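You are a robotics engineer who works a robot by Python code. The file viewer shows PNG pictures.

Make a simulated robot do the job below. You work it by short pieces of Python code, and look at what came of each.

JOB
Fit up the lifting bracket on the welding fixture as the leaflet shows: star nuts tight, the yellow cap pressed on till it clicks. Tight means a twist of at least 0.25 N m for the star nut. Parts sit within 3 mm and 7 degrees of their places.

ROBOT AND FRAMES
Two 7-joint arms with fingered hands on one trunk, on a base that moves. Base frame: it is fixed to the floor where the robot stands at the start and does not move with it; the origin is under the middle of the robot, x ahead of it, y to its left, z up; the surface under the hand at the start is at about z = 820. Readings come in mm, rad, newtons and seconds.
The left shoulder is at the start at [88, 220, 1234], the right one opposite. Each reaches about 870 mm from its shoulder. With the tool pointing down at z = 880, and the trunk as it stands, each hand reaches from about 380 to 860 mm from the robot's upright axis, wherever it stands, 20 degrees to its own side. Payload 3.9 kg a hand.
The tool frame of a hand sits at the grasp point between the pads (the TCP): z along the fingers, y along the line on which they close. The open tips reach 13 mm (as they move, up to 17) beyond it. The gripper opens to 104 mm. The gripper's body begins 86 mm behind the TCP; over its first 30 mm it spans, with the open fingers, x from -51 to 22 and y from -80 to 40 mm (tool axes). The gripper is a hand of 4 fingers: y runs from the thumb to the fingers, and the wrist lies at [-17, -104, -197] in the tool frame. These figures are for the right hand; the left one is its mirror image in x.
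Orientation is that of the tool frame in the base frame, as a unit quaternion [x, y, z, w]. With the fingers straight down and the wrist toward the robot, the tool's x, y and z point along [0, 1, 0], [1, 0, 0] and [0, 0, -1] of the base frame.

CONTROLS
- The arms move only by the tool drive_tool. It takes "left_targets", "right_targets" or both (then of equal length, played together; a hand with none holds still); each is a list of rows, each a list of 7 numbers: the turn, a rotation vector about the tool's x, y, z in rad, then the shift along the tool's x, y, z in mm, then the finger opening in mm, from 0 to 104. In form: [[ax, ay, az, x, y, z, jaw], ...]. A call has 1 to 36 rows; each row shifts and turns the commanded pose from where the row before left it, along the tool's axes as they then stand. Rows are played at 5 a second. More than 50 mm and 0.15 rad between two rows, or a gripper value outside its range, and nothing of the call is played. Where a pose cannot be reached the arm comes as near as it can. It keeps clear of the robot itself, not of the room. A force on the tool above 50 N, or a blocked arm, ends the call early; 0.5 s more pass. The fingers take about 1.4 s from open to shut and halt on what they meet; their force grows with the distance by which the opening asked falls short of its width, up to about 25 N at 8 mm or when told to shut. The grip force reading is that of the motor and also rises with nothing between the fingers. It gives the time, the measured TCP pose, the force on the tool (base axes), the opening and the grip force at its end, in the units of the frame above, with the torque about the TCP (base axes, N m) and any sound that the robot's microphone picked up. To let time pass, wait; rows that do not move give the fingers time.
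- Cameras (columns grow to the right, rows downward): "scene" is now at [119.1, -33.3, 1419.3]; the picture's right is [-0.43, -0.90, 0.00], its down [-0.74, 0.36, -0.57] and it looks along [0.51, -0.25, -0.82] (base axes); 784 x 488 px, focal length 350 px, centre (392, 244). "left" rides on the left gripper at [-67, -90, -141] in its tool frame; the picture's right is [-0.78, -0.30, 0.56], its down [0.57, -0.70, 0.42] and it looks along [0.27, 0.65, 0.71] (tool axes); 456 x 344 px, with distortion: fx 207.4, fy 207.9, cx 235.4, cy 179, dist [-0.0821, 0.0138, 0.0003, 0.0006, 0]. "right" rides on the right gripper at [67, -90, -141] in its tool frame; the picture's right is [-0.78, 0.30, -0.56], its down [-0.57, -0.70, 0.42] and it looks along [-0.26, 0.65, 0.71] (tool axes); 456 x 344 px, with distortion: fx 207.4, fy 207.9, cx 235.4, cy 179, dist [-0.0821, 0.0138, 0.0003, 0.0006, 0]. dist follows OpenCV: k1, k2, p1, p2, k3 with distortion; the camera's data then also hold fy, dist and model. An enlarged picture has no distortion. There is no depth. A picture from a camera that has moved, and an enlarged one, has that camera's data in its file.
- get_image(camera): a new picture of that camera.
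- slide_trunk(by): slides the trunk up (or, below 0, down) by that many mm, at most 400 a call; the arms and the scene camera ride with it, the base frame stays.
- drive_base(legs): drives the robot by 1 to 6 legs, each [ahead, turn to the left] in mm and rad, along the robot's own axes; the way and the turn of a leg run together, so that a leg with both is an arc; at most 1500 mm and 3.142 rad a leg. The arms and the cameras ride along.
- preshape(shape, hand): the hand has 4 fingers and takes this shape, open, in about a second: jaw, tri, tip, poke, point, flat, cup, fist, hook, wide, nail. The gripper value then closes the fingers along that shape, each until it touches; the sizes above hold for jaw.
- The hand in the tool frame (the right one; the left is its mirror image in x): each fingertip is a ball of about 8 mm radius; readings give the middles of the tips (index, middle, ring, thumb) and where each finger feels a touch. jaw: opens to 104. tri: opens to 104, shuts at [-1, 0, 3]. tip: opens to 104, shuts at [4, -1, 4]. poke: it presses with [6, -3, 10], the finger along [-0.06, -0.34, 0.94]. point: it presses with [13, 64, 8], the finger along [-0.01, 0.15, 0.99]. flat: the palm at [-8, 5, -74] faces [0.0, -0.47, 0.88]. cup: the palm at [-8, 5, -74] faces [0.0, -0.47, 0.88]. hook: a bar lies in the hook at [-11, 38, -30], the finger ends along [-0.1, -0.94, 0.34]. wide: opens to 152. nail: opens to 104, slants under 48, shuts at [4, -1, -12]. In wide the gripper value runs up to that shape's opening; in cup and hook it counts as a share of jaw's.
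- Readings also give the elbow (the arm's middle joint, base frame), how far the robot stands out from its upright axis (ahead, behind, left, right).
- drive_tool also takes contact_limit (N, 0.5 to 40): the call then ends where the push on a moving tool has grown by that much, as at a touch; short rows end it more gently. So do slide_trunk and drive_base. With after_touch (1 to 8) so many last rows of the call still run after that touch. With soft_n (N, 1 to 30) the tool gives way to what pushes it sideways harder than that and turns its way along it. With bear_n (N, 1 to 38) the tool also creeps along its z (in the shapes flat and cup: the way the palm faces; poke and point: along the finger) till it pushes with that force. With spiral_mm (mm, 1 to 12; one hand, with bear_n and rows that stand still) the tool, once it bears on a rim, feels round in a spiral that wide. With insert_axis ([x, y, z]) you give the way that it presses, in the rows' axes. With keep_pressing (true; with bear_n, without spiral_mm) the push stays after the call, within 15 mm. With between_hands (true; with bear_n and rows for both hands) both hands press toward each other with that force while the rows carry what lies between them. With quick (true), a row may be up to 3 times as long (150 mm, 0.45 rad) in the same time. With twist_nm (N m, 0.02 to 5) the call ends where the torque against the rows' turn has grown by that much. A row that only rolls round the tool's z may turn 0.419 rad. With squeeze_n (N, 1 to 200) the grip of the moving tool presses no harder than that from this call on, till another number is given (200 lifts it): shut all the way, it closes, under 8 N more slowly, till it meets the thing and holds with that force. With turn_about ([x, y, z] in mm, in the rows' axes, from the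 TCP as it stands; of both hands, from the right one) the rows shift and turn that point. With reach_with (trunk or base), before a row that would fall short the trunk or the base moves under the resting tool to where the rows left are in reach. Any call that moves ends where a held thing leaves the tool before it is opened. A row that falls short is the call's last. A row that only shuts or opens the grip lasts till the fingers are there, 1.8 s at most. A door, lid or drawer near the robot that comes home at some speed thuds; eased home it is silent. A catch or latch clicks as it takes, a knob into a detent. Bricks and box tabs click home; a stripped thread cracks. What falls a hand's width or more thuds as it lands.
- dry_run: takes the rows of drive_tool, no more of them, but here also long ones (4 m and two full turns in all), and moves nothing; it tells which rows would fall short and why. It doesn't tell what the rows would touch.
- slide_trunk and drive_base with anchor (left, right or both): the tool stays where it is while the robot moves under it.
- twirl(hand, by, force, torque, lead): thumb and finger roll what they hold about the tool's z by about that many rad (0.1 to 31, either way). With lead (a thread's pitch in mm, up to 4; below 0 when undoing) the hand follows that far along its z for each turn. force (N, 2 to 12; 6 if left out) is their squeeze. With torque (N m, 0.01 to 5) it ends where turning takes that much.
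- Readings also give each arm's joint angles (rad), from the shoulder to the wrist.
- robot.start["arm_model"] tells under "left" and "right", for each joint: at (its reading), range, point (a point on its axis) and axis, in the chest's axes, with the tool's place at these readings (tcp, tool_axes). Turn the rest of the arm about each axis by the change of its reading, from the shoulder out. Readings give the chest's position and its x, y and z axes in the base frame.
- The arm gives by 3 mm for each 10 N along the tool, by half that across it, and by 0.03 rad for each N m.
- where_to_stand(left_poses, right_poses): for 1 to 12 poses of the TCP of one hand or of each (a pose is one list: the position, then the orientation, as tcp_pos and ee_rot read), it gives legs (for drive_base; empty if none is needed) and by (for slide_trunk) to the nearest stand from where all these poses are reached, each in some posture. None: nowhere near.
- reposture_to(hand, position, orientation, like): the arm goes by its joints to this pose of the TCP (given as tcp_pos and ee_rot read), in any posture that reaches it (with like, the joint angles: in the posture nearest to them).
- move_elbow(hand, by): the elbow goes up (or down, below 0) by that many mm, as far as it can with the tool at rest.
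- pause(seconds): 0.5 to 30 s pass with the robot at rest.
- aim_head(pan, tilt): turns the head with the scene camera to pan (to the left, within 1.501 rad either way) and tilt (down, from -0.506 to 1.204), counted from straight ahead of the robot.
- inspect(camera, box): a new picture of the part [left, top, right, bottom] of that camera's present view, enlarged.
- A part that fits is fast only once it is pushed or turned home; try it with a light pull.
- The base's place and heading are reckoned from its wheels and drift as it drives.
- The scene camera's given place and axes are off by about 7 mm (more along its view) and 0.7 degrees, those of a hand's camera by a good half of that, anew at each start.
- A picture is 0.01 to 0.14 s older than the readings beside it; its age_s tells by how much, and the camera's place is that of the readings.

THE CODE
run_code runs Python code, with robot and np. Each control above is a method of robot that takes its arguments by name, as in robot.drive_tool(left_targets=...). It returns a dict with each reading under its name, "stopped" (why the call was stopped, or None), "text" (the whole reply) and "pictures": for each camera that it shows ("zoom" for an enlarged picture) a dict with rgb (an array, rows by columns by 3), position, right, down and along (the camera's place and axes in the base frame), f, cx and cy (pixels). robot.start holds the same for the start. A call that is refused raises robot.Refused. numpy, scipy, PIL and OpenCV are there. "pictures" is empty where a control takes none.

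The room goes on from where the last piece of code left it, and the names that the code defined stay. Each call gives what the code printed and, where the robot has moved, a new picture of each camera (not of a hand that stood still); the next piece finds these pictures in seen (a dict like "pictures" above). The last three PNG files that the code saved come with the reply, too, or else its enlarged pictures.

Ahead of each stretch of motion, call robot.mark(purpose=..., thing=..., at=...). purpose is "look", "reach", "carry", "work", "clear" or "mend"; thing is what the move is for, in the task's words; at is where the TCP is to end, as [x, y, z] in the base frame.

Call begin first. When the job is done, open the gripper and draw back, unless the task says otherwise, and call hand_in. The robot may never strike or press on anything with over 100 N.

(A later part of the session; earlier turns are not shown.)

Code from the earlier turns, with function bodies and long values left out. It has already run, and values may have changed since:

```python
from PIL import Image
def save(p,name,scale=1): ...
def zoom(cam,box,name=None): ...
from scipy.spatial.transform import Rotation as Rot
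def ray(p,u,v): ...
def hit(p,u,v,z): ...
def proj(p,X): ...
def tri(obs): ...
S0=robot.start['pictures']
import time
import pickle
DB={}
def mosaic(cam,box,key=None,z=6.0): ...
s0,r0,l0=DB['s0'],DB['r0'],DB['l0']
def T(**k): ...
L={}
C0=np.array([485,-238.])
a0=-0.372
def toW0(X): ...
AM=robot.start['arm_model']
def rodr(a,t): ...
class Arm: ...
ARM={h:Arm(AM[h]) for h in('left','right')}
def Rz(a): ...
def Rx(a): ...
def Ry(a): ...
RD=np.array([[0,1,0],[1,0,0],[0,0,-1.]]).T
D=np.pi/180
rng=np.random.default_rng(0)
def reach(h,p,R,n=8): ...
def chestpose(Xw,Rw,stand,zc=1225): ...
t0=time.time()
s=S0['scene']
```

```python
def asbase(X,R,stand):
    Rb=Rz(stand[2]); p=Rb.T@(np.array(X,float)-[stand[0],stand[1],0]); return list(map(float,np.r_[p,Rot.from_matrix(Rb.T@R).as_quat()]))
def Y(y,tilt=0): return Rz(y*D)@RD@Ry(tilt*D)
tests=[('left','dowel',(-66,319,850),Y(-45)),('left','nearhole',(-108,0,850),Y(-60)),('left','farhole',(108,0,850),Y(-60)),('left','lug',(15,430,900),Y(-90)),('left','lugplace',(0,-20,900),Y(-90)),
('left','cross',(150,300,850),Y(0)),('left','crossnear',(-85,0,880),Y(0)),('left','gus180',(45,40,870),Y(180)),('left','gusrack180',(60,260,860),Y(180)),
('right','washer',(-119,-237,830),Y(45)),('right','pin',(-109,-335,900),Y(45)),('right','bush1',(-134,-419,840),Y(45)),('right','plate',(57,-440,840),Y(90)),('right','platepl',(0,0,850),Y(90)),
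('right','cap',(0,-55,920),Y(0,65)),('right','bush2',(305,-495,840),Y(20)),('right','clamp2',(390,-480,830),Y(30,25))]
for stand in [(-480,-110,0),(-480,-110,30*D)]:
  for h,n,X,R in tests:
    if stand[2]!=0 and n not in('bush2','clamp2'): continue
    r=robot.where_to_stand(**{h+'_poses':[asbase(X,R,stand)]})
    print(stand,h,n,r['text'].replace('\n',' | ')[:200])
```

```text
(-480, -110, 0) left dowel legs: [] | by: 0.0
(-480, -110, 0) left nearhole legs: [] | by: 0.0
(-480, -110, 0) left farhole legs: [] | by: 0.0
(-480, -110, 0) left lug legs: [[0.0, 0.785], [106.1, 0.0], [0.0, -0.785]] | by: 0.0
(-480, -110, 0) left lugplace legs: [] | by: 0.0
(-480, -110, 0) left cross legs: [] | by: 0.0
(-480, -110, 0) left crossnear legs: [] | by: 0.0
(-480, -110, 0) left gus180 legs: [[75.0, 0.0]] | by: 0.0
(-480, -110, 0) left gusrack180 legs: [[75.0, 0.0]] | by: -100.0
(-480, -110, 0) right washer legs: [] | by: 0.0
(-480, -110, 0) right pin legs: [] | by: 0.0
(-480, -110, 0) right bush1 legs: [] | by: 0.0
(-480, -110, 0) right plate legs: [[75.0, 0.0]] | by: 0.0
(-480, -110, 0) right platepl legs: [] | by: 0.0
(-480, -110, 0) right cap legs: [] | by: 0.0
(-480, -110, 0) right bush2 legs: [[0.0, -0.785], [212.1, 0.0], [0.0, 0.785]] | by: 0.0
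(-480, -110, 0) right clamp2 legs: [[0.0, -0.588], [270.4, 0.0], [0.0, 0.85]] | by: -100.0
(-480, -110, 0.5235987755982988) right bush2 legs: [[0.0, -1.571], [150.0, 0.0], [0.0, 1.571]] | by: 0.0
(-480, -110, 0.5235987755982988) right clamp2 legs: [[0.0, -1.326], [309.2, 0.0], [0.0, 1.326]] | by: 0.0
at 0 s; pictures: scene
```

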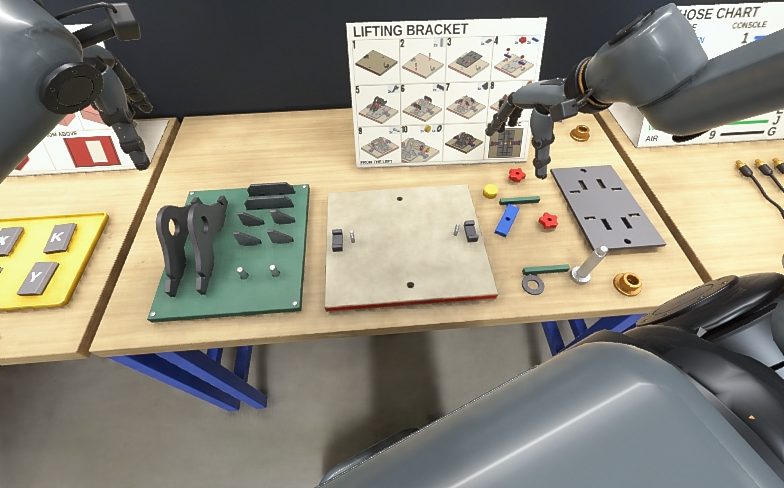

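```python
ST=dict(robot.start)
def upd(r):
    for k,v in r.items():
        if k not in('pictures',): ST[k]=v
    return r
def pose(h): return np.array(ST[h+'_tcp_pos'],float),Rot.from_quat(ST[h+'_ee_rot']).as_matrix()
def row(p0,R0,p1,R1,g): return [float(x) for x in np.r_[Rot.from_matrix(R0.T@R1).as_rotvec(),R0.T@(p1-p0),g]]
def dry(h,poses,g=60,stand=None):
    p,R=pose(h); rows=[]
    for X,Rw in poses:
        if stand is not None:
            b=asbase(X,Rw,stand); X=np.array(b[:3]); Rw=Rot.from_quat(b[3:]).as_matrix()
        rows.append(row(p,R,np.array(X,float),Rw,g)); p,R=np.array(X,float),Rw
    return robot.dry_run(**{h+'_targets':rows})
stand=(-480,-110,0)
for h,n,X,R in tests:
    r=dry(h,[(X,R)],stand=stand); print(h,n,r['text'].replace('\n',' | ')[:330])
```

```text
left dowel every row is in reach | left fingertips at the last pose, as now bent (base frame): [[449.0, 379.0, 848.0], [466.0, 395.0, 847.0], [483.0, 412.0, 852.0], [373.0, 472.0, 850.0]]
left nearhole every row is in reach | left fingertips at the last pose, as now bent (base frame): [[393.0, 53.0, 848.0], [413.0, 64.0, 847.0], [434.0, 76.0, 851.0], [344.0, 162.0, 850.0]]
left farhole every row is in reach | left fingertips at the last pose, as now bent (base frame): [[609.0, 53.0, 848.0], [629.0, 64.0, 847.0], [650.0, 76.0, 851.0], [560.0, 162.0, 850.0]]
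left lug every row is in reach | left fingertips at the last pose, as now bent (base frame): [[485.0, 481.0, 899.0], [508.0, 480.0, 898.0], [532.0, 480.0, 902.0], [497.0, 600.0, 901.0]]
left lugplace every row is in reach | left fingertips at the last pose, as now bent (base frame): [[470.0, 31.0, 898.0], [493.0, 30.0, 897.0], [517.0, 30.0, 901.0], [482.0, 150.0, 900.0]]
left cross every row is in reach | left fingertips at the last pose, as now bent (base frame): [[691.0, 399.0, 849.0], [692.0, 422.0, 848.0], [692.0, 446.0, 852.0], [572.0, 410.0, 851.0]]
left crossnear every row is in reach | left fingertips at the last pose, as now bent (base frame): [[456.0, 98.0, 878.0], [457.0, 121.0, 877.0], [457.0, 145.0, 881.0], [337.0, 110.0, 880.0]]
left gus180 left hand would fall short: row 1 (row 1: joint 3, 7 at its end (1 is at the shoulder); short by 63.0 mm and 0.698 rad; another posture of the arm reaches the last pose; with reach_with the robot looks for a place from which the rows are in reach) | left fingertips at the last pose, as now bent (base frame): [[468.0, 162.0, 868.
left gusrack180 left hand would fall short: row 1 (row 1: joint 3, 7 at its end (1 is at the shoulder); short by 54.0 mm and 0.454 rad; another posture of the arm reaches the last pose; with reach_with the robot looks for a place from which the rows are in reach) | left fingertips at the last pose, as now bent (base frame): [[483.0, 382.0, 858.
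right washer right hand would fall short: row 1 (row 1: joint 1, 2 at its end (1 is at the shoulder); short by 48.0 mm and 0.105 rad; another posture of the arm reaches the last pose; with reach_with the robot looks for a place from which the rows are in reach) | right fingertips at the last pose, as now bent (base frame): [[394.0, -76.0, 82
right pin every row is in reach | right fingertips at the last pose, as now bent (base frame): [[404.0, -174.0, 898.0], [421.0, -190.0, 897.0], [437.0, -208.0, 901.0], [328.0, -267.0, 900.0]]
right bush1 right hand would fall short: row 1 (row 1: joint 3 at its end (1 is at the shoulder); short by 13.0 mm and 0.035 rad; another posture of the arm reaches the last pose; with reach_with the robot looks for a place from which the rows are in reach) | right fingertips at the last pose, as now bent (base frame): [[379.0, -258.0, 838.
right plate every row is in reach | right fingertips at the last pose, as now bent (base frame): [[525.0, -270.0, 837.0], [548.0, -269.0, 836.0], [572.0, -270.0, 840.0], [537.0, -389.0, 839.0]]
right platepl right hand would fall short: row 1 (row 1: joint 1, 2 at its end (1 is at the shoulder); short by 232.0 mm and 0.663 rad; another posture of the arm reaches the last pose; with reach_with the robot looks for a place from which the rows are in reach) | right fingertips at the last pose, as now bent (base frame): [[468.0, 170.0, 8
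right cap right hand would fall short: row 1 (row 1: joint 1, 7 at its end (1 is at the shoulder); short by 228.0 mm and 0.541 rad; another posture of the arm reaches the last pose; with reach_with the robot looks for a place from which the rows are in reach) | right fingertips at the last pose, as now bent (base frame): [[539.0, 63.0, 93
right bush2 right hand would fall short: row 1 (row 1: joint 1, 2 at its end (1 is at the shoulder); short by 197.0 mm and 0.175 rad; the last pose is in reach with the trunk moved by -150.0 mm; with reach_with the robot looks for a place from which the rows are in reach) | right fingertips at the last pose, as now bent (base frame): [[836.
right clamp2 right hand would fall short: row 1 (row 1: joint 1, 2 at its end (1 is at the shoulder); short by 291.0 mm and 0.401 rad; no clear posture reaches the last pose from here; it does with the base 300.0 mm ahead and 0.0 to the left; with reach_with the robot looks for a place from which the rows are in reach) | right fingertips at
at 0 s; pictures: scene
```

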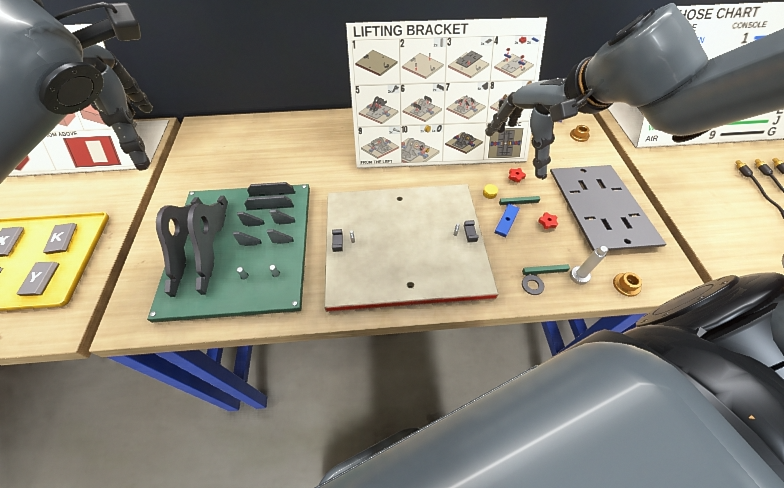

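```python
print(ARM['right'].fk(ARM['left'].at)[:2])
def margin(h,q): a=ARM[h]; return np.minimum(q-a.rng[:,0],a.rng[:,1]-q)
def postures(h,p,R,n=60):
    a=ARM[h]; out=[]
    for k in range(n):
        q,ok=a.ik(p,R,rng.uniform(a.rng[:,0],a.rng[:,1]),40)
        if ok and all(np.abs(q-o).max()>0.3 for o in out): out.append(q)
    return sorted(out,key=lambda q:-margin(h,q).min())
def showp(h,X,R,stand,zc=1225,m=4):
    for q in postures(h,*chestpose(X,R,stand,zc))[:m]:
        P=ARM[h].fk(q)[2]; print('   ',q,'elbow',(P[3]+[0,0,zc]).round(),'marg %.2f'%margin(h,q).min())
stand=(-480,-60,0)
for h,n,X,R in tests+[('left','gus120',(45,40,870),Y(-120)),('left','gus150',(45,40,870),Y(-150)),('left','gus+60',(30,290,870),Y(60))]:
    print(h,n); showp(h,X,R,stand,m=3)
```

```text
(array([ 596.61, -106.14,  -88.69]), array([[-0.,  1., -0.],
       [ 1.,  0.,  0.],
       [ 0., -0., -1.]]))
left dowel
    [-0.4   1.27 -0.02  1.72 -1.3   0.81  2.05] elbow [  25.  498. 1142.] marg 0.75
    [-0.27  1.68 -0.47  1.8  -0.68  0.46  1.73] elbow [  72.  513. 1240.] marg 0.72
    [ 0.36  1.83 -1.25  1.91 -0.25  0.34  1.38] elbow [ 100.  508. 1280.] marg 0.61
left nearhole
    [ 1.46  1.15 -1.92  2.16 -2.29  0.38 -2.46] elbow [ 299.  418. 1270.] marg 0.35
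    [-0.28  0.06 -0.14  2.16 -2.58  1.5   2.24] elbow [ 16. 236. 939.] marg 0.28
    [ 1.53  1.14 -2.32  2.27 -0.17 -0.38  1.59] elbow [ 299.  417. 1275.] marg 0.24
left farhole
    [ 0.65  0.68 -0.82  1.68  1.06 -0.98 -0.21] elbow [ 266.  366. 1056.] marg 0.84
    [ 0.45  0.31 -0.44  1.63  0.77 -1.29 -0.45] elbow [229. 288. 987.] marg 0.72
    [ 1.06  0.87 -1.37  1.32 -1.34  0.61  2.51] elbow [ 316.  382. 1158.] marg 0.49
left lug
    [ 0.92  1.42 -1.53  0.92 -0.52  1.4   0.94] elbow [ 209.  484. 1219.] marg 0.60
    [ 0.75  1.42 -0.95  1.19  2.28 -1.43 -1.78] elbow [ 197.  489. 1212.] marg 0.58
    [ 1.19  1.42 -1.99  0.96 -0.28  1.34  0.85] elbow [ 223.  477. 1247.] marg 0.57
left lugplace
    [ 0.65  0.78 -0.76  1.61 -1.62  1.18  2.2 ] elbow [ 261.  392. 1075.] marg 0.80
    [ 0.47  0.52 -0.43  1.61 -1.92  1.45  2.14] elbow [ 231.  343. 1011.] marg 0.56
    [ 0.49  0.64 -0.62  1.98  1.23 -1.37 -0.61] elbow [ 233.  367. 1027.] marg 0.53
left cross
    [ 0.29  0.79 -0.34  1.61  0.6  -1.02  0.41] elbow [ 177.  416. 1034.] marg 0.91
    [ 0.48  1.15 -0.8   1.64  0.75 -0.78  0.74] elbow [ 194.  467. 1120.] marg 0.87
    [ 0.31  0.31  0.08  1.55  0.3  -1.22  0.  ] elbow [191. 308. 973.] marg 0.72
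left crossnear
    [-0.27  0.09 -0.79  2.25 -0.5  -1.47  0.59] elbow [ 11. 226. 940.] marg 0.26
    [ 2.22  0.36 -2.31  2.21 -2.3   0.85 -0.52] elbow [ 330.  163. 1407.] marg 0.25
    [ 0.07  0.54 -0.98  2.33 -0.22 -1.59  1.07] elbow [108. 350. 966.] marg 0.19
left gus180
    [ 1.55  0.49 -2.14  0.89 -0.63  1.56  0.38] elbow [ 379.  252. 1232.] marg 0.43
    [ 1.4   0.57 -1.57  1.21  2.11 -1.65 -2.3 ] elbow [ 373.  278. 1208.] marg 0.36
    [ 1.34  0.53 -1.66  0.84 -1.06  1.71  0.49] elbow [ 370.  274. 1185.] marg 0.30
left gusrack180
    [ 1.43  0.81 -2.17  0.8  -0.79  1.63  0.01] elbow [ 350.  349. 1228.] marg 0.38
    [ 1.31  0.89 -1.64  1.17  2.02 -1.71 -2.69] elbow [ 337.  370. 1215.] marg 0.30
    [ 1.51 -0.07  2.32  0.77 -2.06 -1.72  2.77] elbow [ 366.  148. 1184.] marg 0.23
right washer
    [ 1.23  1.54 -1.88  2.25 -2.45  0.32 -2.42] elbow [ 200. -486. 1269.] marg 0.27
    [ 1.16  1.56 -2.16  2.31 -0.34 -0.33  1.54] elbow [ 185. -493. 1259.] marg 0.20
    [ 0.73  1.59 -1.71  2.37 -0.04 -0.38  1.15] elbow [ 153. -504. 1230.] marg 0.14
right pin
    [-0.64  1.56  0.1   2.12 -1.37  0.55  2.46] elbow [  31. -511. 1229.] marg 0.39
    [-0.43  0.72  0.29  2.14 -1.9   1.28  2.39] elbow [ -22. -415. 1026.] marg 0.37
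    [ 1.38  1.98 -2.18  2.22 -0.94  0.22  2.08] elbow [  81. -500. 1312.] marg 0.29
right bush1
    [-0.43  0.37  0.52  1.94 -2.    1.48  1.94] elbow [ -36. -336.  978.] marg 0.53
    [ 0.46  1.98 -1.52  2.24  0.41  0.15  0.63] elbow [  80. -499. 1315.] marg 0.28
    [-0.88  2.28  0.01  1.98 -2.56 -0.32 -2.23] elbow [ 162. -459. 1359.] marg 0.27
right plate
    [ 0.92  1.23 -1.5   0.99 -0.59  1.19  1.1 ] elbow [ 243. -460. 1184.] marg 0.82
    [ 0.76  1.19 -1.18  0.95 -0.81  1.27  1.17] elbow [ 233. -460. 1158.] marg 0.74
    [ 0.62  1.1  -0.84  0.91 -1.07  1.37  1.23] elbow [ 224. -454. 1128.] marg 0.64
right platepl
    [ 0.61  0.44 -0.86  1.78  1.08 -1.2  -0.53] elbow [ 264. -307. 1019.] marg 0.74
    [ 1.39  0.69 -1.84  1.47 -0.85  0.48  2.07] elbow [ 362. -315. 1210.] marg 0.73
    [ 0.49  0.24 -0.49  1.43 -2.16  1.37  2.14] elbow [ 238. -262.  987.] marg 0.64
right cap
    [ 0.44  1.04 -0.97  1.87 -1.97  0.06 -2.05] elbow [ 191. -451. 1088.] marg 0.64
    [ 0.2   0.91 -0.95  2.04 -0.03 -0.2   2.03] elbow [ 142. -433. 1036.] marg 0.47
    [ 0.29  0.97 -1.03  1.96 -0.47 -0.13  2.55] elbow [ 161. -442. 1055.] marg 0.45
right bush2
right clamp2
left gus120
    [ 1.27  0.87 -1.7   1.22 -0.72  1.12  1.27] elbow [ 336.  368. 1201.] marg 0.87
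    [ 1.09  0.85 -1.39  1.19 -0.97  1.24  1.36] elbow [ 324.  374. 1162.] marg 0.77
    [ 1.33  0.9  -1.55  1.52  2.27 -1.07 -1.51] elbow [ 338.  368. 1224.] marg 0.59
left gus150
    [ 1.36  0.68 -1.79  0.99 -0.75  1.43  0.86] elbow [ 362.  314. 1202.] marg 0.57
    [ 1.2   0.71 -1.3   1.33  2.04 -1.53 -1.84] elbow [ 350.  331. 1174.] marg 0.48
    [ 1.2   0.67 -1.48  0.96 -1.02  1.54  0.93] elbow [ 352.  321. 1166.] marg 0.46
left gus+60
    [ 1.3   1.39 -1.69  1.85 -2.23  1.27 -1.11] elbow [ 244.  464. 1266.] marg 0.63
    [ 1.58  1.32 -2.04  1.83 -2.14  1.16 -1.02] elbow [ 265.  443. 1302.] marg 0.53
    [ 0.19  0.95 -0.57  2.02  0.25 -1.7   1.76] elbow [ 144.  446. 1053.] marg 0.31
at 0 s; pictures: none, as the robot has not moved
```

```python
x,y,th=ST['robot x, y, heading']
tgt=C0+Rz(a0)[:2,:2]@np.array([-480,-100.])
d=tgt-[x,y]; hd=np.arctan2(d[1],d[0])
legs=[[0,float(hd-th)],[float(np.linalg.norm(d)),0],[0,float(a0-hd)]]
print(legs)
robot.mark(purpose='reach',thing='stand square to the welding fixture',at=[*map(float,tgt+Rz(a0)[:2,:2]@np.array([595,106.])),1134.0])
r=upd(robot.drive_base(legs=legs)); print(r['text'])
r=upd(robot.aim_head(pan=0.0,tilt=0.965)); print(r['stopped'])
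```

```text
[[0, -1.567221646387354], [158.39259239124883, 0], [0, 1.1932216463873542]]
time: 8.4
left_tcp_pos: [577.8, -317.5, 1136.0]
left_ee_rot: [0.844, 0.536, 0.0, 0.001]
left_force: [0.1, -0.4, 0.1]
left_ft_torque: [-0.01, -0.02, 0.02]
left_finger_gap: 103.8
left_grip_force: 0.1
left_shape: jaw
left_fingertips: [[-12.2, 59.2, 2.5], [11.5, 60.7, 4.2], [35.4, 60.3, 1.0], [-0.4, -59.7, 0.6]]
left_joint angles: [1.026, 0.838, -0.677, 2.016, 0.838, -1.717, 1.065]
left_elbow: [445.8, 51.8, 1168.4]
right_tcp_pos: [215.5, -714.0, 1037.7]
right_ee_rot: [0.844, 0.536, 0.0, 0.001]
right_force: [0.4, -0.4, 0.3]
right_ft_torque: [-0.01, 0.03, 0.0]
right_finger_gap: 103.9
right_grip_force: 0.1
right_shape: jaw
right_fingertips: [[12.0, 59.6, 3.2], [-10.8, 60.2, 4.4], [-34.5, 60.7, -1.2], [0.0, -60.5, 1.0]]
right_joint angles: [0.175, 2.559, -0.862, 2.316, 0.232, 0.07, 1.958]
right_elbow: [-121.8, -547.3, 1455.8]
trunk travel left (down, up): [-677.0, 263.0]
robot x, y, heading: [-6.3, -160.7, -0.442]
stands out: [674.0, 237.0, 455.0, 497.0]
chest position: [-6.8, -157.3, 1224.6]
chest axes: [[0.905, -0.4255, 0.0], [0.4255, 0.905, 0.0003], [-0.0002, -0.0002, 1.0]]
head pan, tilt: [-0.449, 0.965]
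None
at 10 s; pictures: scene, right, left
```

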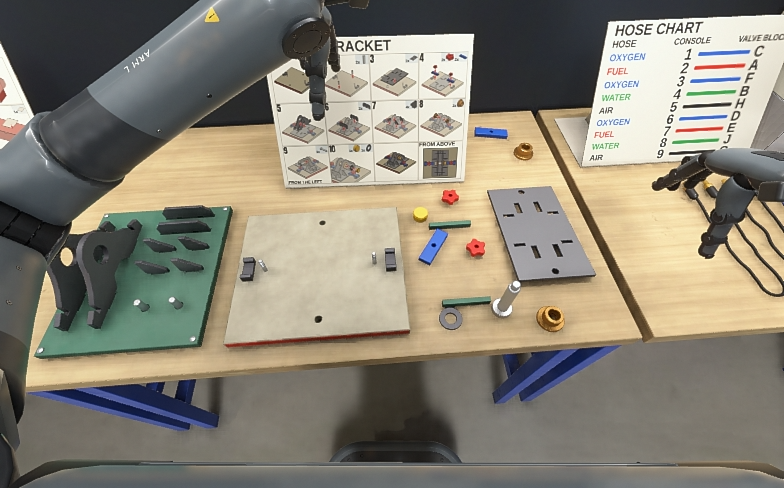

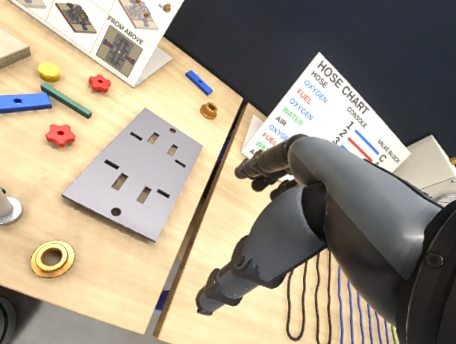

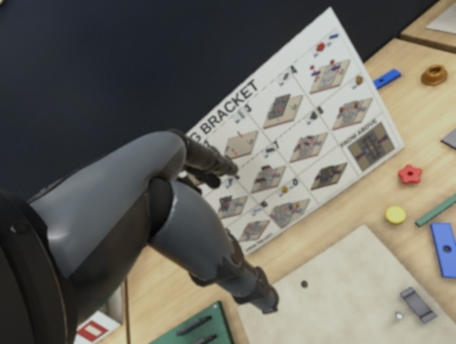

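```python
def snap(cam,box,key,z=6.0):
    P=mosaic(cam,box,key,z)
    P['st']={k:ST[k] for k in ST if k not in('text','arm_model')}; P['epoch']=EPOCH
    return P
for k in('s0','r0','l0'):
    DB[k]['st']={a:b for a,b in robot.start.items() if a not in('text','arm_model','pictures')}; DB[k]['epoch']=0
EPOCH=1
snap('scene',[25,30,610,365],'s1'); snap('right',[0,0,250,300],'r1'); snap('left',[160,0,456,344],'l1')
save(DB['s1'],'a.png',0.45)
zoom('scene',[412,94,472,142],'b.png'); zoom('scene',[412,138,472,186],'c.png')
```

```text
at 10 s; pictures: a.png, b.png, c.png
```

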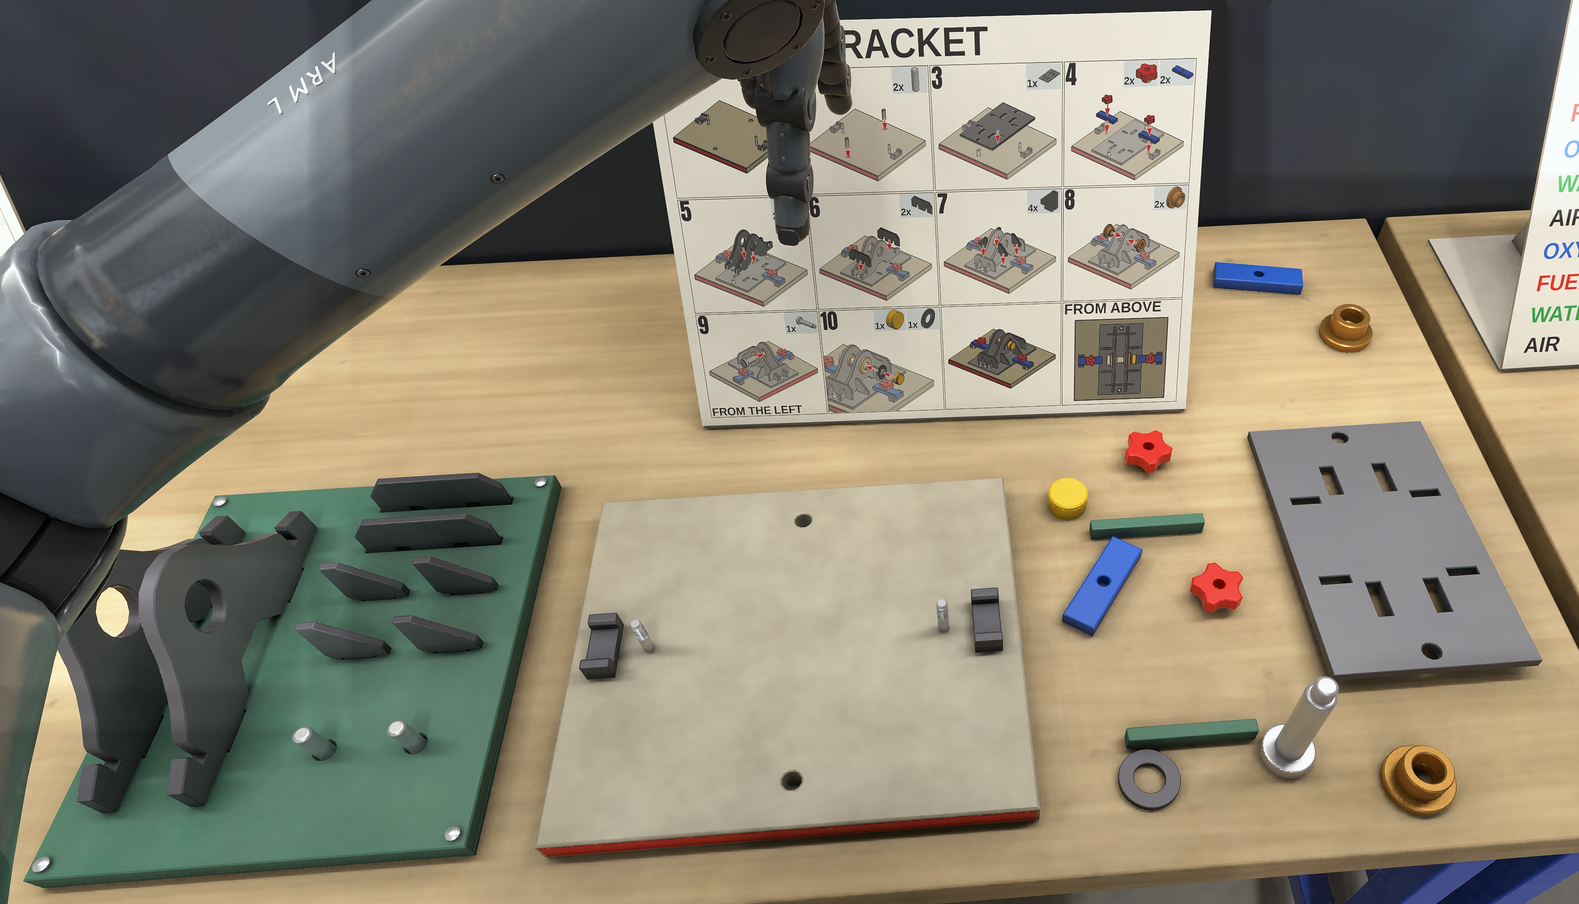

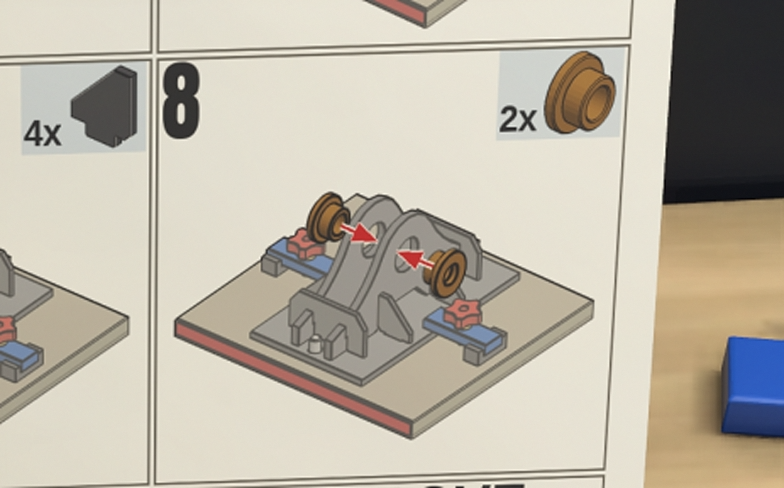

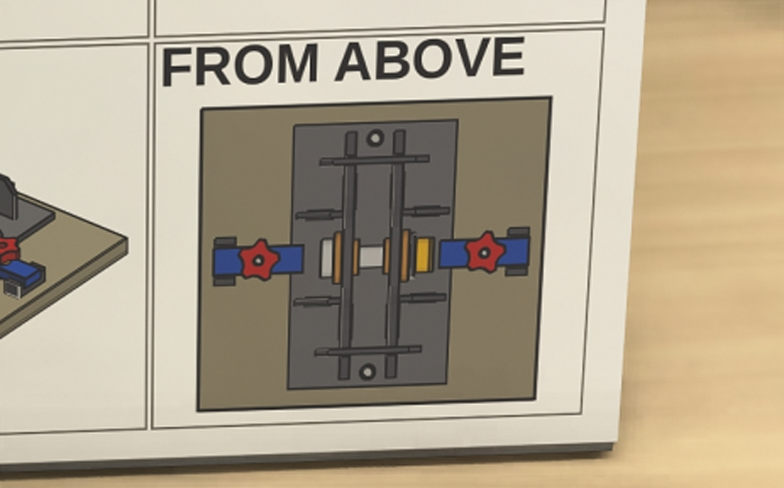

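```python
s1,r1,l1=DB['s1'],DB['r1'],DB['l1']
save(r1,'a.png',0.6); save(l1,'b.png',0.5)
pickle.dump(DB,open('db.pkl','wb'))
```

```text
at 10 s; pictures: a.png, b.png
```

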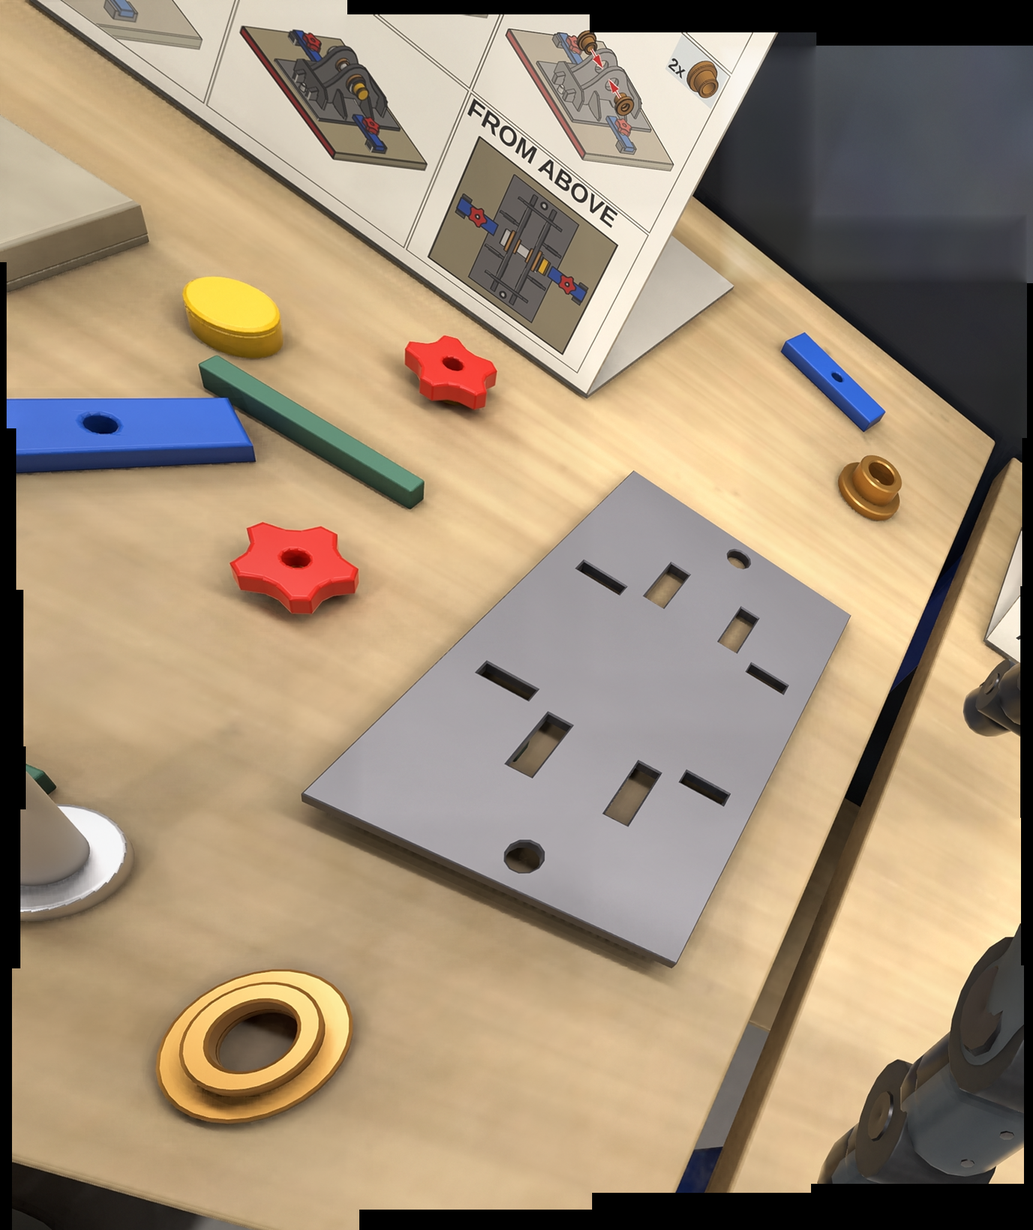

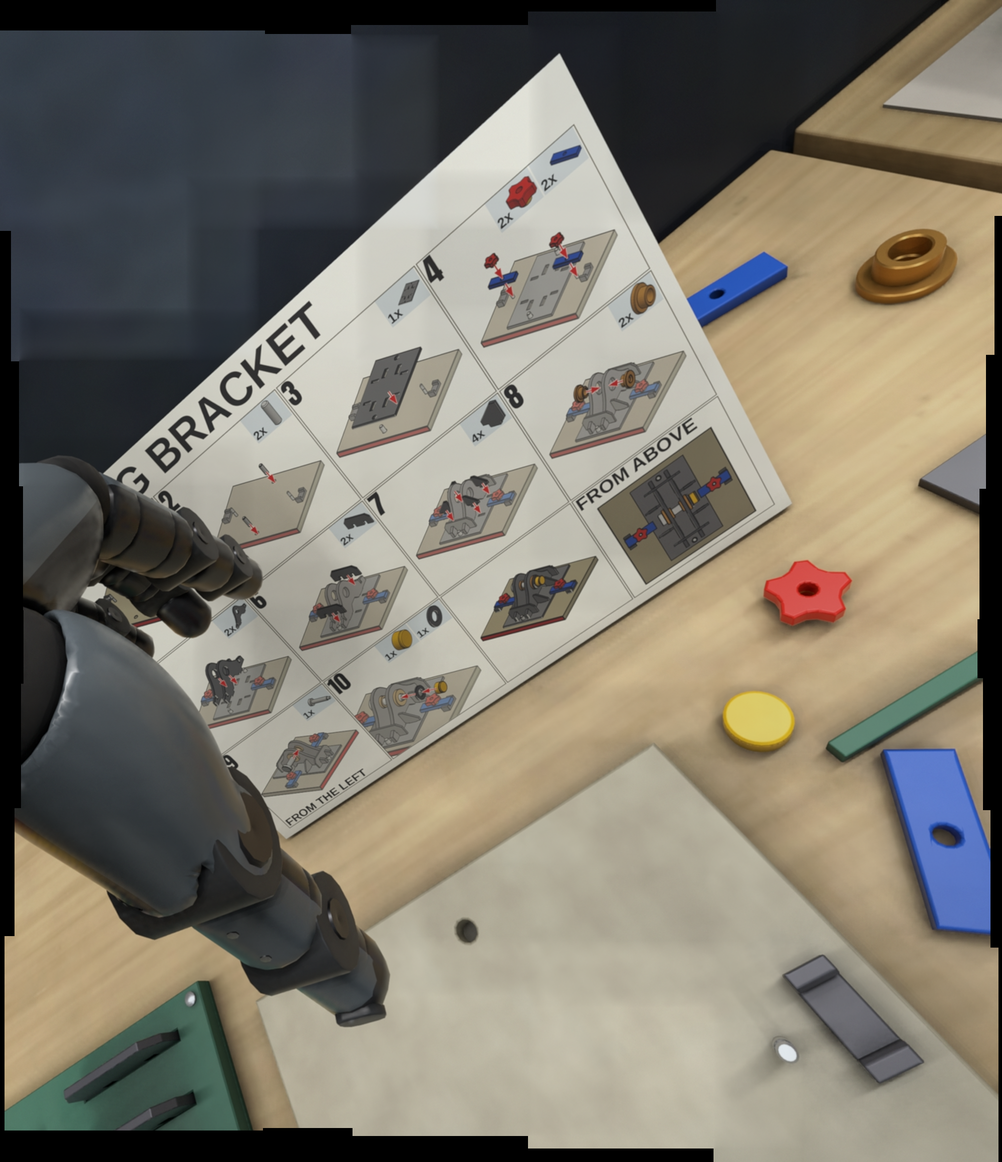

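```python
from scipy.optimize import least_squares
SC={'s0':.45,'r0':.45,'l0':.6,'s1':.45,'r1':.6,'l1':.5}
OBS={}
def add(n,**k):
    for im,(u,v) in k.items(): OBS[(n,im)]=np.array([u/SC[im],v/SC[im],2.0])
add('farhole',s0=(755,510),r0=(465,466),s1=(803,520),l1=(466,930))
add('nearhole',s0=(785,743),s1=(791,780))
add('fix_br',s0=(939,471),r0=(641,627),s1=(1003,478),r1=(140,204),l1=(654,744))
add('fix_bl',s0=(562,494),r0=(366,276),l0=(647,279),s1=(604,504),l1=(257,1001))
add('fix_fr',s0=(1021,767),r0=(143,1036),s1=(1039,808))
add('fix_fl',s0=(554,802),s1=(537,846))
add('studL',s0=(626,599),r0=(153,337),s1=(636,624))
add('studR',s0=(912,581),r0=(420,671),s1=(942,603),l1=(787,1051))
add('scr_br',s0=(498,477),r0=(354,214),l0=(504,269),s1=(541,483),l1=(190,998))
add('scr_fr',s0=(472,792),l0=(789,947),s1=(453,834))
add('scr_fl',s0=(89,821),l0=(133,889),s1=(42,864))
add('scr_bl',s0=(194,495),l0=(94,379),s1=(220,501))
add('dowelL',s0=(323,702),l0=(412,738),s1=(301,735))
add('dowelR',s0=(411,695),l0=(575,735),s1=(397,727))
add('cap',s0=(1001,484),r0=(666,699),s1=(1068,493),r1=(231,304),l1=(759,718))
add('clamp1',s0=(1047,564),r0=(596,812),s1=(1103,580),r1=(100,424),l1=(946,835))
add('clamp2',s1=(1259,273),r1=(837,376),l1=(717,293))
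add('nut1',s0=(1160,567),r0=(673,944),s1=(1219,583),r1=(296,558))
add('nut2',s0=(1073,440),s1=(1149,446),r1=(453,364),l1=(808,589))
add('pl_hf',s0=(1251,433),r0=(895,903),s1=(1340,437),r1=(738,559))
add('pl_hn',s0=(1370,625),s1=(1431,651),r1=(524,856))
add('pl_bl',s0=(1163,429),s1=(1249,432),r1=(634,471),l1=(920,481))
add('pl_br',s0=(1326,420),s1=(1421,422),r1=(850,616),r0=(958,962))
add('pl_fr',s0=(1475,632),s1=(1541,660),r1=(677,963))
add('pl_fl',s1=(1335,674),r1=(302,795))
add('bush2',s0=(1249,320),r0=(987,816),s1=(1351,314),r1=(881,468),l1=(910,248))
add('bush1',s0=(1383,728),s1=(1428,766),r1=(252,1037))
add('leafTL',s0=(612,36),r0=(808,45))
add('leafTR',s0=(1153,21),s1=(1212,10),l1=(559,54))
add('leafBL',s0=(639,424),r0=(521,341),l0=(726,106),s1=(703,425),l1=(289,834))
add('leafBR',s0=(1100,408),s1=(1186,408),r1=(587,392),l1=(791,503))
CAL={'scene':np.zeros(6),'left':np.zeros(6),'right':np.zeros(6)}
EP={1:np.zeros(3),0:np.zeros(3)}   # epoch frame -> world (=epoch 1)
IM={}; LM={}
def camR(P): return np.array([P['right'],P['down'],P['along']],float).T
def corr(P,cal=None,ep=None,dim=None):
    cal=CAL[P['cam']] if cal is None else cal; ep=EP[P['epoch']] if ep is None else ep
    if dim is None: dim=P.get('dim',np.zeros(6))
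    R=camR(P); U,_,V=np.linalg.svd(R); R=U@V
    c=cal+dim
    o=P['position']+R@c[:3]; R=R@Rot.from_rotvec(c[3:]/1000).as_matrix()
    E=Rz(ep[2]/1000); o=E@o+[ep[0],ep[1],0]; R=E@R
    Q={k:P[k] for k in('rgb','f','cx','cy','cam') }
    Q.update(position=o,right=R[:,0],down=R[:,1],along=R[:,2]); 
    if 'dist' in P: Q['dist']=P['dist'];Q['fy']=P['fy']
    return Q
EXTRA=[]
def BA(verbose=True):
    ims=sorted({im for n,im in OBS}); lms=sorted({n for n,im in OBS}); eps=[e for e in sorted({DB[i]['epoch'] for i in ims}) if e!=1]
    for n in lms:
        if n not in LM: LM[n]=tri([(corr(DB[im]),*o[:2]) for (m,im),o in OBS.items() if m==n])[0]
    cams=['scene','left','right']
    x0=np.concatenate([CAL[c] for c in cams]+[EP.setdefault(e,np.zeros(3)) for e in eps]+[DB[i].get('dim',np.zeros(6)) for i in ims]+[LM[n] for n in lms])
    by={im:[(lms.index(n),o) for (n,i),o in OBS.items() if i==im] for im in ims}
    idx={im:np.array([a for a,b in by[im]]) for im in ims}; ob={im:np.array([b for a,b in by[im]]) for im in ims}
    def un(x):
        cal={c:x[6*i:6*i+6] for i,c in enumerate(cams)}; k=18
        ep={1:np.zeros(3)}
        for e in eps: ep[e]=x[k:k+3];k+=3
        dim={}
        for i in ims: dim[i]=x[k:k+6];k+=6
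        return cal,ep,dim,x[k:].reshape(-1,3)
    def f(x,parts=False):
        cal,ep,dim,X=un(x); out=[]; pr={}
        for im in ims:
            P=DB[im]; Q=corr(P,cal[P['cam']],ep[P['epoch']],dim[im])
            e=(proj(Q,X[idx[im]])-ob[im][:,:2]); pr[im]=e; out.append((e/ob[im][:,2:3]).ravel())
            out.append(dim[im]/np.r_[[.3]*3,[1.0]*3])
        out.append(cal['scene']/np.r_[4,4,7,7,7,7.]); out+= [cal[c]/np.r_[2.5,2.5,4,4,4,4.] for c in cams[1:]]
        for e in eps: out.append(ep[e]/100)
        Ld=dict(zip(lms,X))
        for fn in EXTRA: out.append(np.atleast_1d(fn(Ld)))
        return pr if parts else np.concatenate(out)
    sol=least_squares(f,x0,loss='soft_l1',f_scale=2.0,x_scale='jac')
    cal,ep,dim,X=un(sol.x); CAL.update(cal); EP.update(ep)
    for i in ims: DB[i]['dim']=dim[i]
    LM.update(dict(zip(lms,X)))
    pr=f(sol.x,True)
    sd=np.sqrt(np.diag(np.linalg.pinv(sol.jac.T@sol.jac))); scal,_,_,sX=un(sd)
    if verbose:
        for c in cams: print(c,cal[c],'+-',scal[c])
        print({e:ep[e] for e in eps})
        for im in ims:
            e=np.linalg.norm(pr[im],axis=1); print(im,len(e),'rms %.2f'%np.sqrt((e**2).mean()),'worst',lms[idx[im][e.argmax()]],'%.1f'%e.max(),dim[im])
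        print('sd farhole',sX[lms.index('farhole')])
    return pr
def setW():
    global W0,WA,WR
    W0=(LM['farhole']+LM['nearhole'])/2; W0=np.array([W0[0],W0[1],0]); d=LM['farhole']-LM['nearhole']; WA=np.arctan2(d[1],d[0]); WR=Rz(WA)
def toW(X): return (np.array(X,float)-W0)@WR
def fromW(X): return np.array(X,float)@WR.T+W0
BA(); setW(); print(W0,WA)
for n in LM: print(n,toW(LM[n]))
```

```text
scene [-4.02  3.21 -6.23 -2.68 -2.88  2.98] +- [1.79 2.24 2.51 2.92 2.15 2.39]
left [-0.08 -0.22  0.92 -0.48  3.72 -1.76] +- [1.95 1.75 2.73 2.82 2.98 2.23]
right [-0.32 -0.99  0.19  1.26  0.77  2.3 ] +- [1.85 1.8  2.78 2.54 2.52 2.13]
{0: array([-1.41, -0.  ,  5.4 ])}
l0 8 rms 1.18 worst fix_bl 2.0 [-0.01  0.01  0.08 -0.06 -0.24 -0.  ]
l1 14 rms 1.72 worst leafBL 4.0 [ 0.01 -0.02 -0.07  0.03  0.47 -0.11]
r0 15 rms 2.95 worst bush2 7.2 [ 0.03  0.07 -0.12  0.1  -0.01  0.01]
r1 15 rms 1.43 worst bush2 2.9 [-0.03 -0.08  0.12 -0.02  0.06  0.13]
s0 29 rms 1.61 worst nut1 4.3 [-0.03 -0.07  0.01  0.19 -0.06 -0.15]
s1 30 rms 1.33 worst bush1 3.3 [ 0.01  0.09 -0.02 -0.25  0.    0.21]
sd farhole [3.34 1.87 4.11]
[ 480.51 -226.9     0.  ] -0.3616273706164544
bush1 [-134.54 -415.16  841.98]
bush2 [ 301.12 -493.02  845.32]
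cap [ 121.71 -210.86  833.57]
clamp1 [  38.05 -227.95  829.3 ]
clamp2 [ 383.94 -431.26  831.2 ]
dowelL [-60.02 316.3  858.06]
dowelR [-59.41 255.98 857.69]
farhole [109.13   0.   836.56]
fix_bl [141.39 159.94 834.37]
fix_br [ 139.93 -160.1   836.01]
fix_fl [-138.9   158.77  836.4 ]
fix_fr [-139.11 -159.44  835.13]
leafBL [234.5   92.51 820.8 ]
leafBR [ 217.05 -327.26  824.11]
leafTL [ 380.6    87.74 1083.89]
leafTR [ 366.47 -332.81 1084.05]
nearhole [-109.13    0.    839.56]
nut1 [  22.83 -311.75  837.63]
nut2 [ 163.52 -283.27  837.85]
pl_bl [ 183.26 -374.88  825.13]
pl_br [ 182.12 -524.6   826.31]
pl_fl [ -60.84 -375.61  839.26]
pl_fr [ -59.59 -524.94  837.15]
pl_hf [ 169.42 -449.56  827.47]
pl_hn [ -46.57 -449.64  837.65]
scr_bl [169.04 468.59 833.93]
scr_br [167.51 214.46 834.6 ]
scr_fl [-125.47  467.22  834.86]
scr_fr [-125.86  214.57  834.47]
studL [  0.05 104.62 871.3 ]
studR [   0.33 -105.4   869.96]
at 10 s; pictures: none, as the robot has not moved
```

```python
def crop(P,box,name,scale=1.0,gamma=1.0):
    l,t,r_,b=[int(x) for x in box]
    im=Image.fromarray(P['rgb']).crop((l,t,r_,b)); im=im.resize((int(im.width*scale),int(im.height*scale)),Image.BICUBIC)
    a=np.array(im).astype(float)/255; a=(a**gamma*255).astype(np.uint8); Image.fromarray(a).save(name)
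crop(r1,[480,760,1450,1660],'a.png',1.2,0.6)
crop(s1,[2740,900,3480,1560],'b.png',1.6,0.6)
crop(s0,[2550,900,3330,1500],'c.png',1.6,0.6)
```

```text
at 10 s; pictures: a.png, b.png, c.png
```

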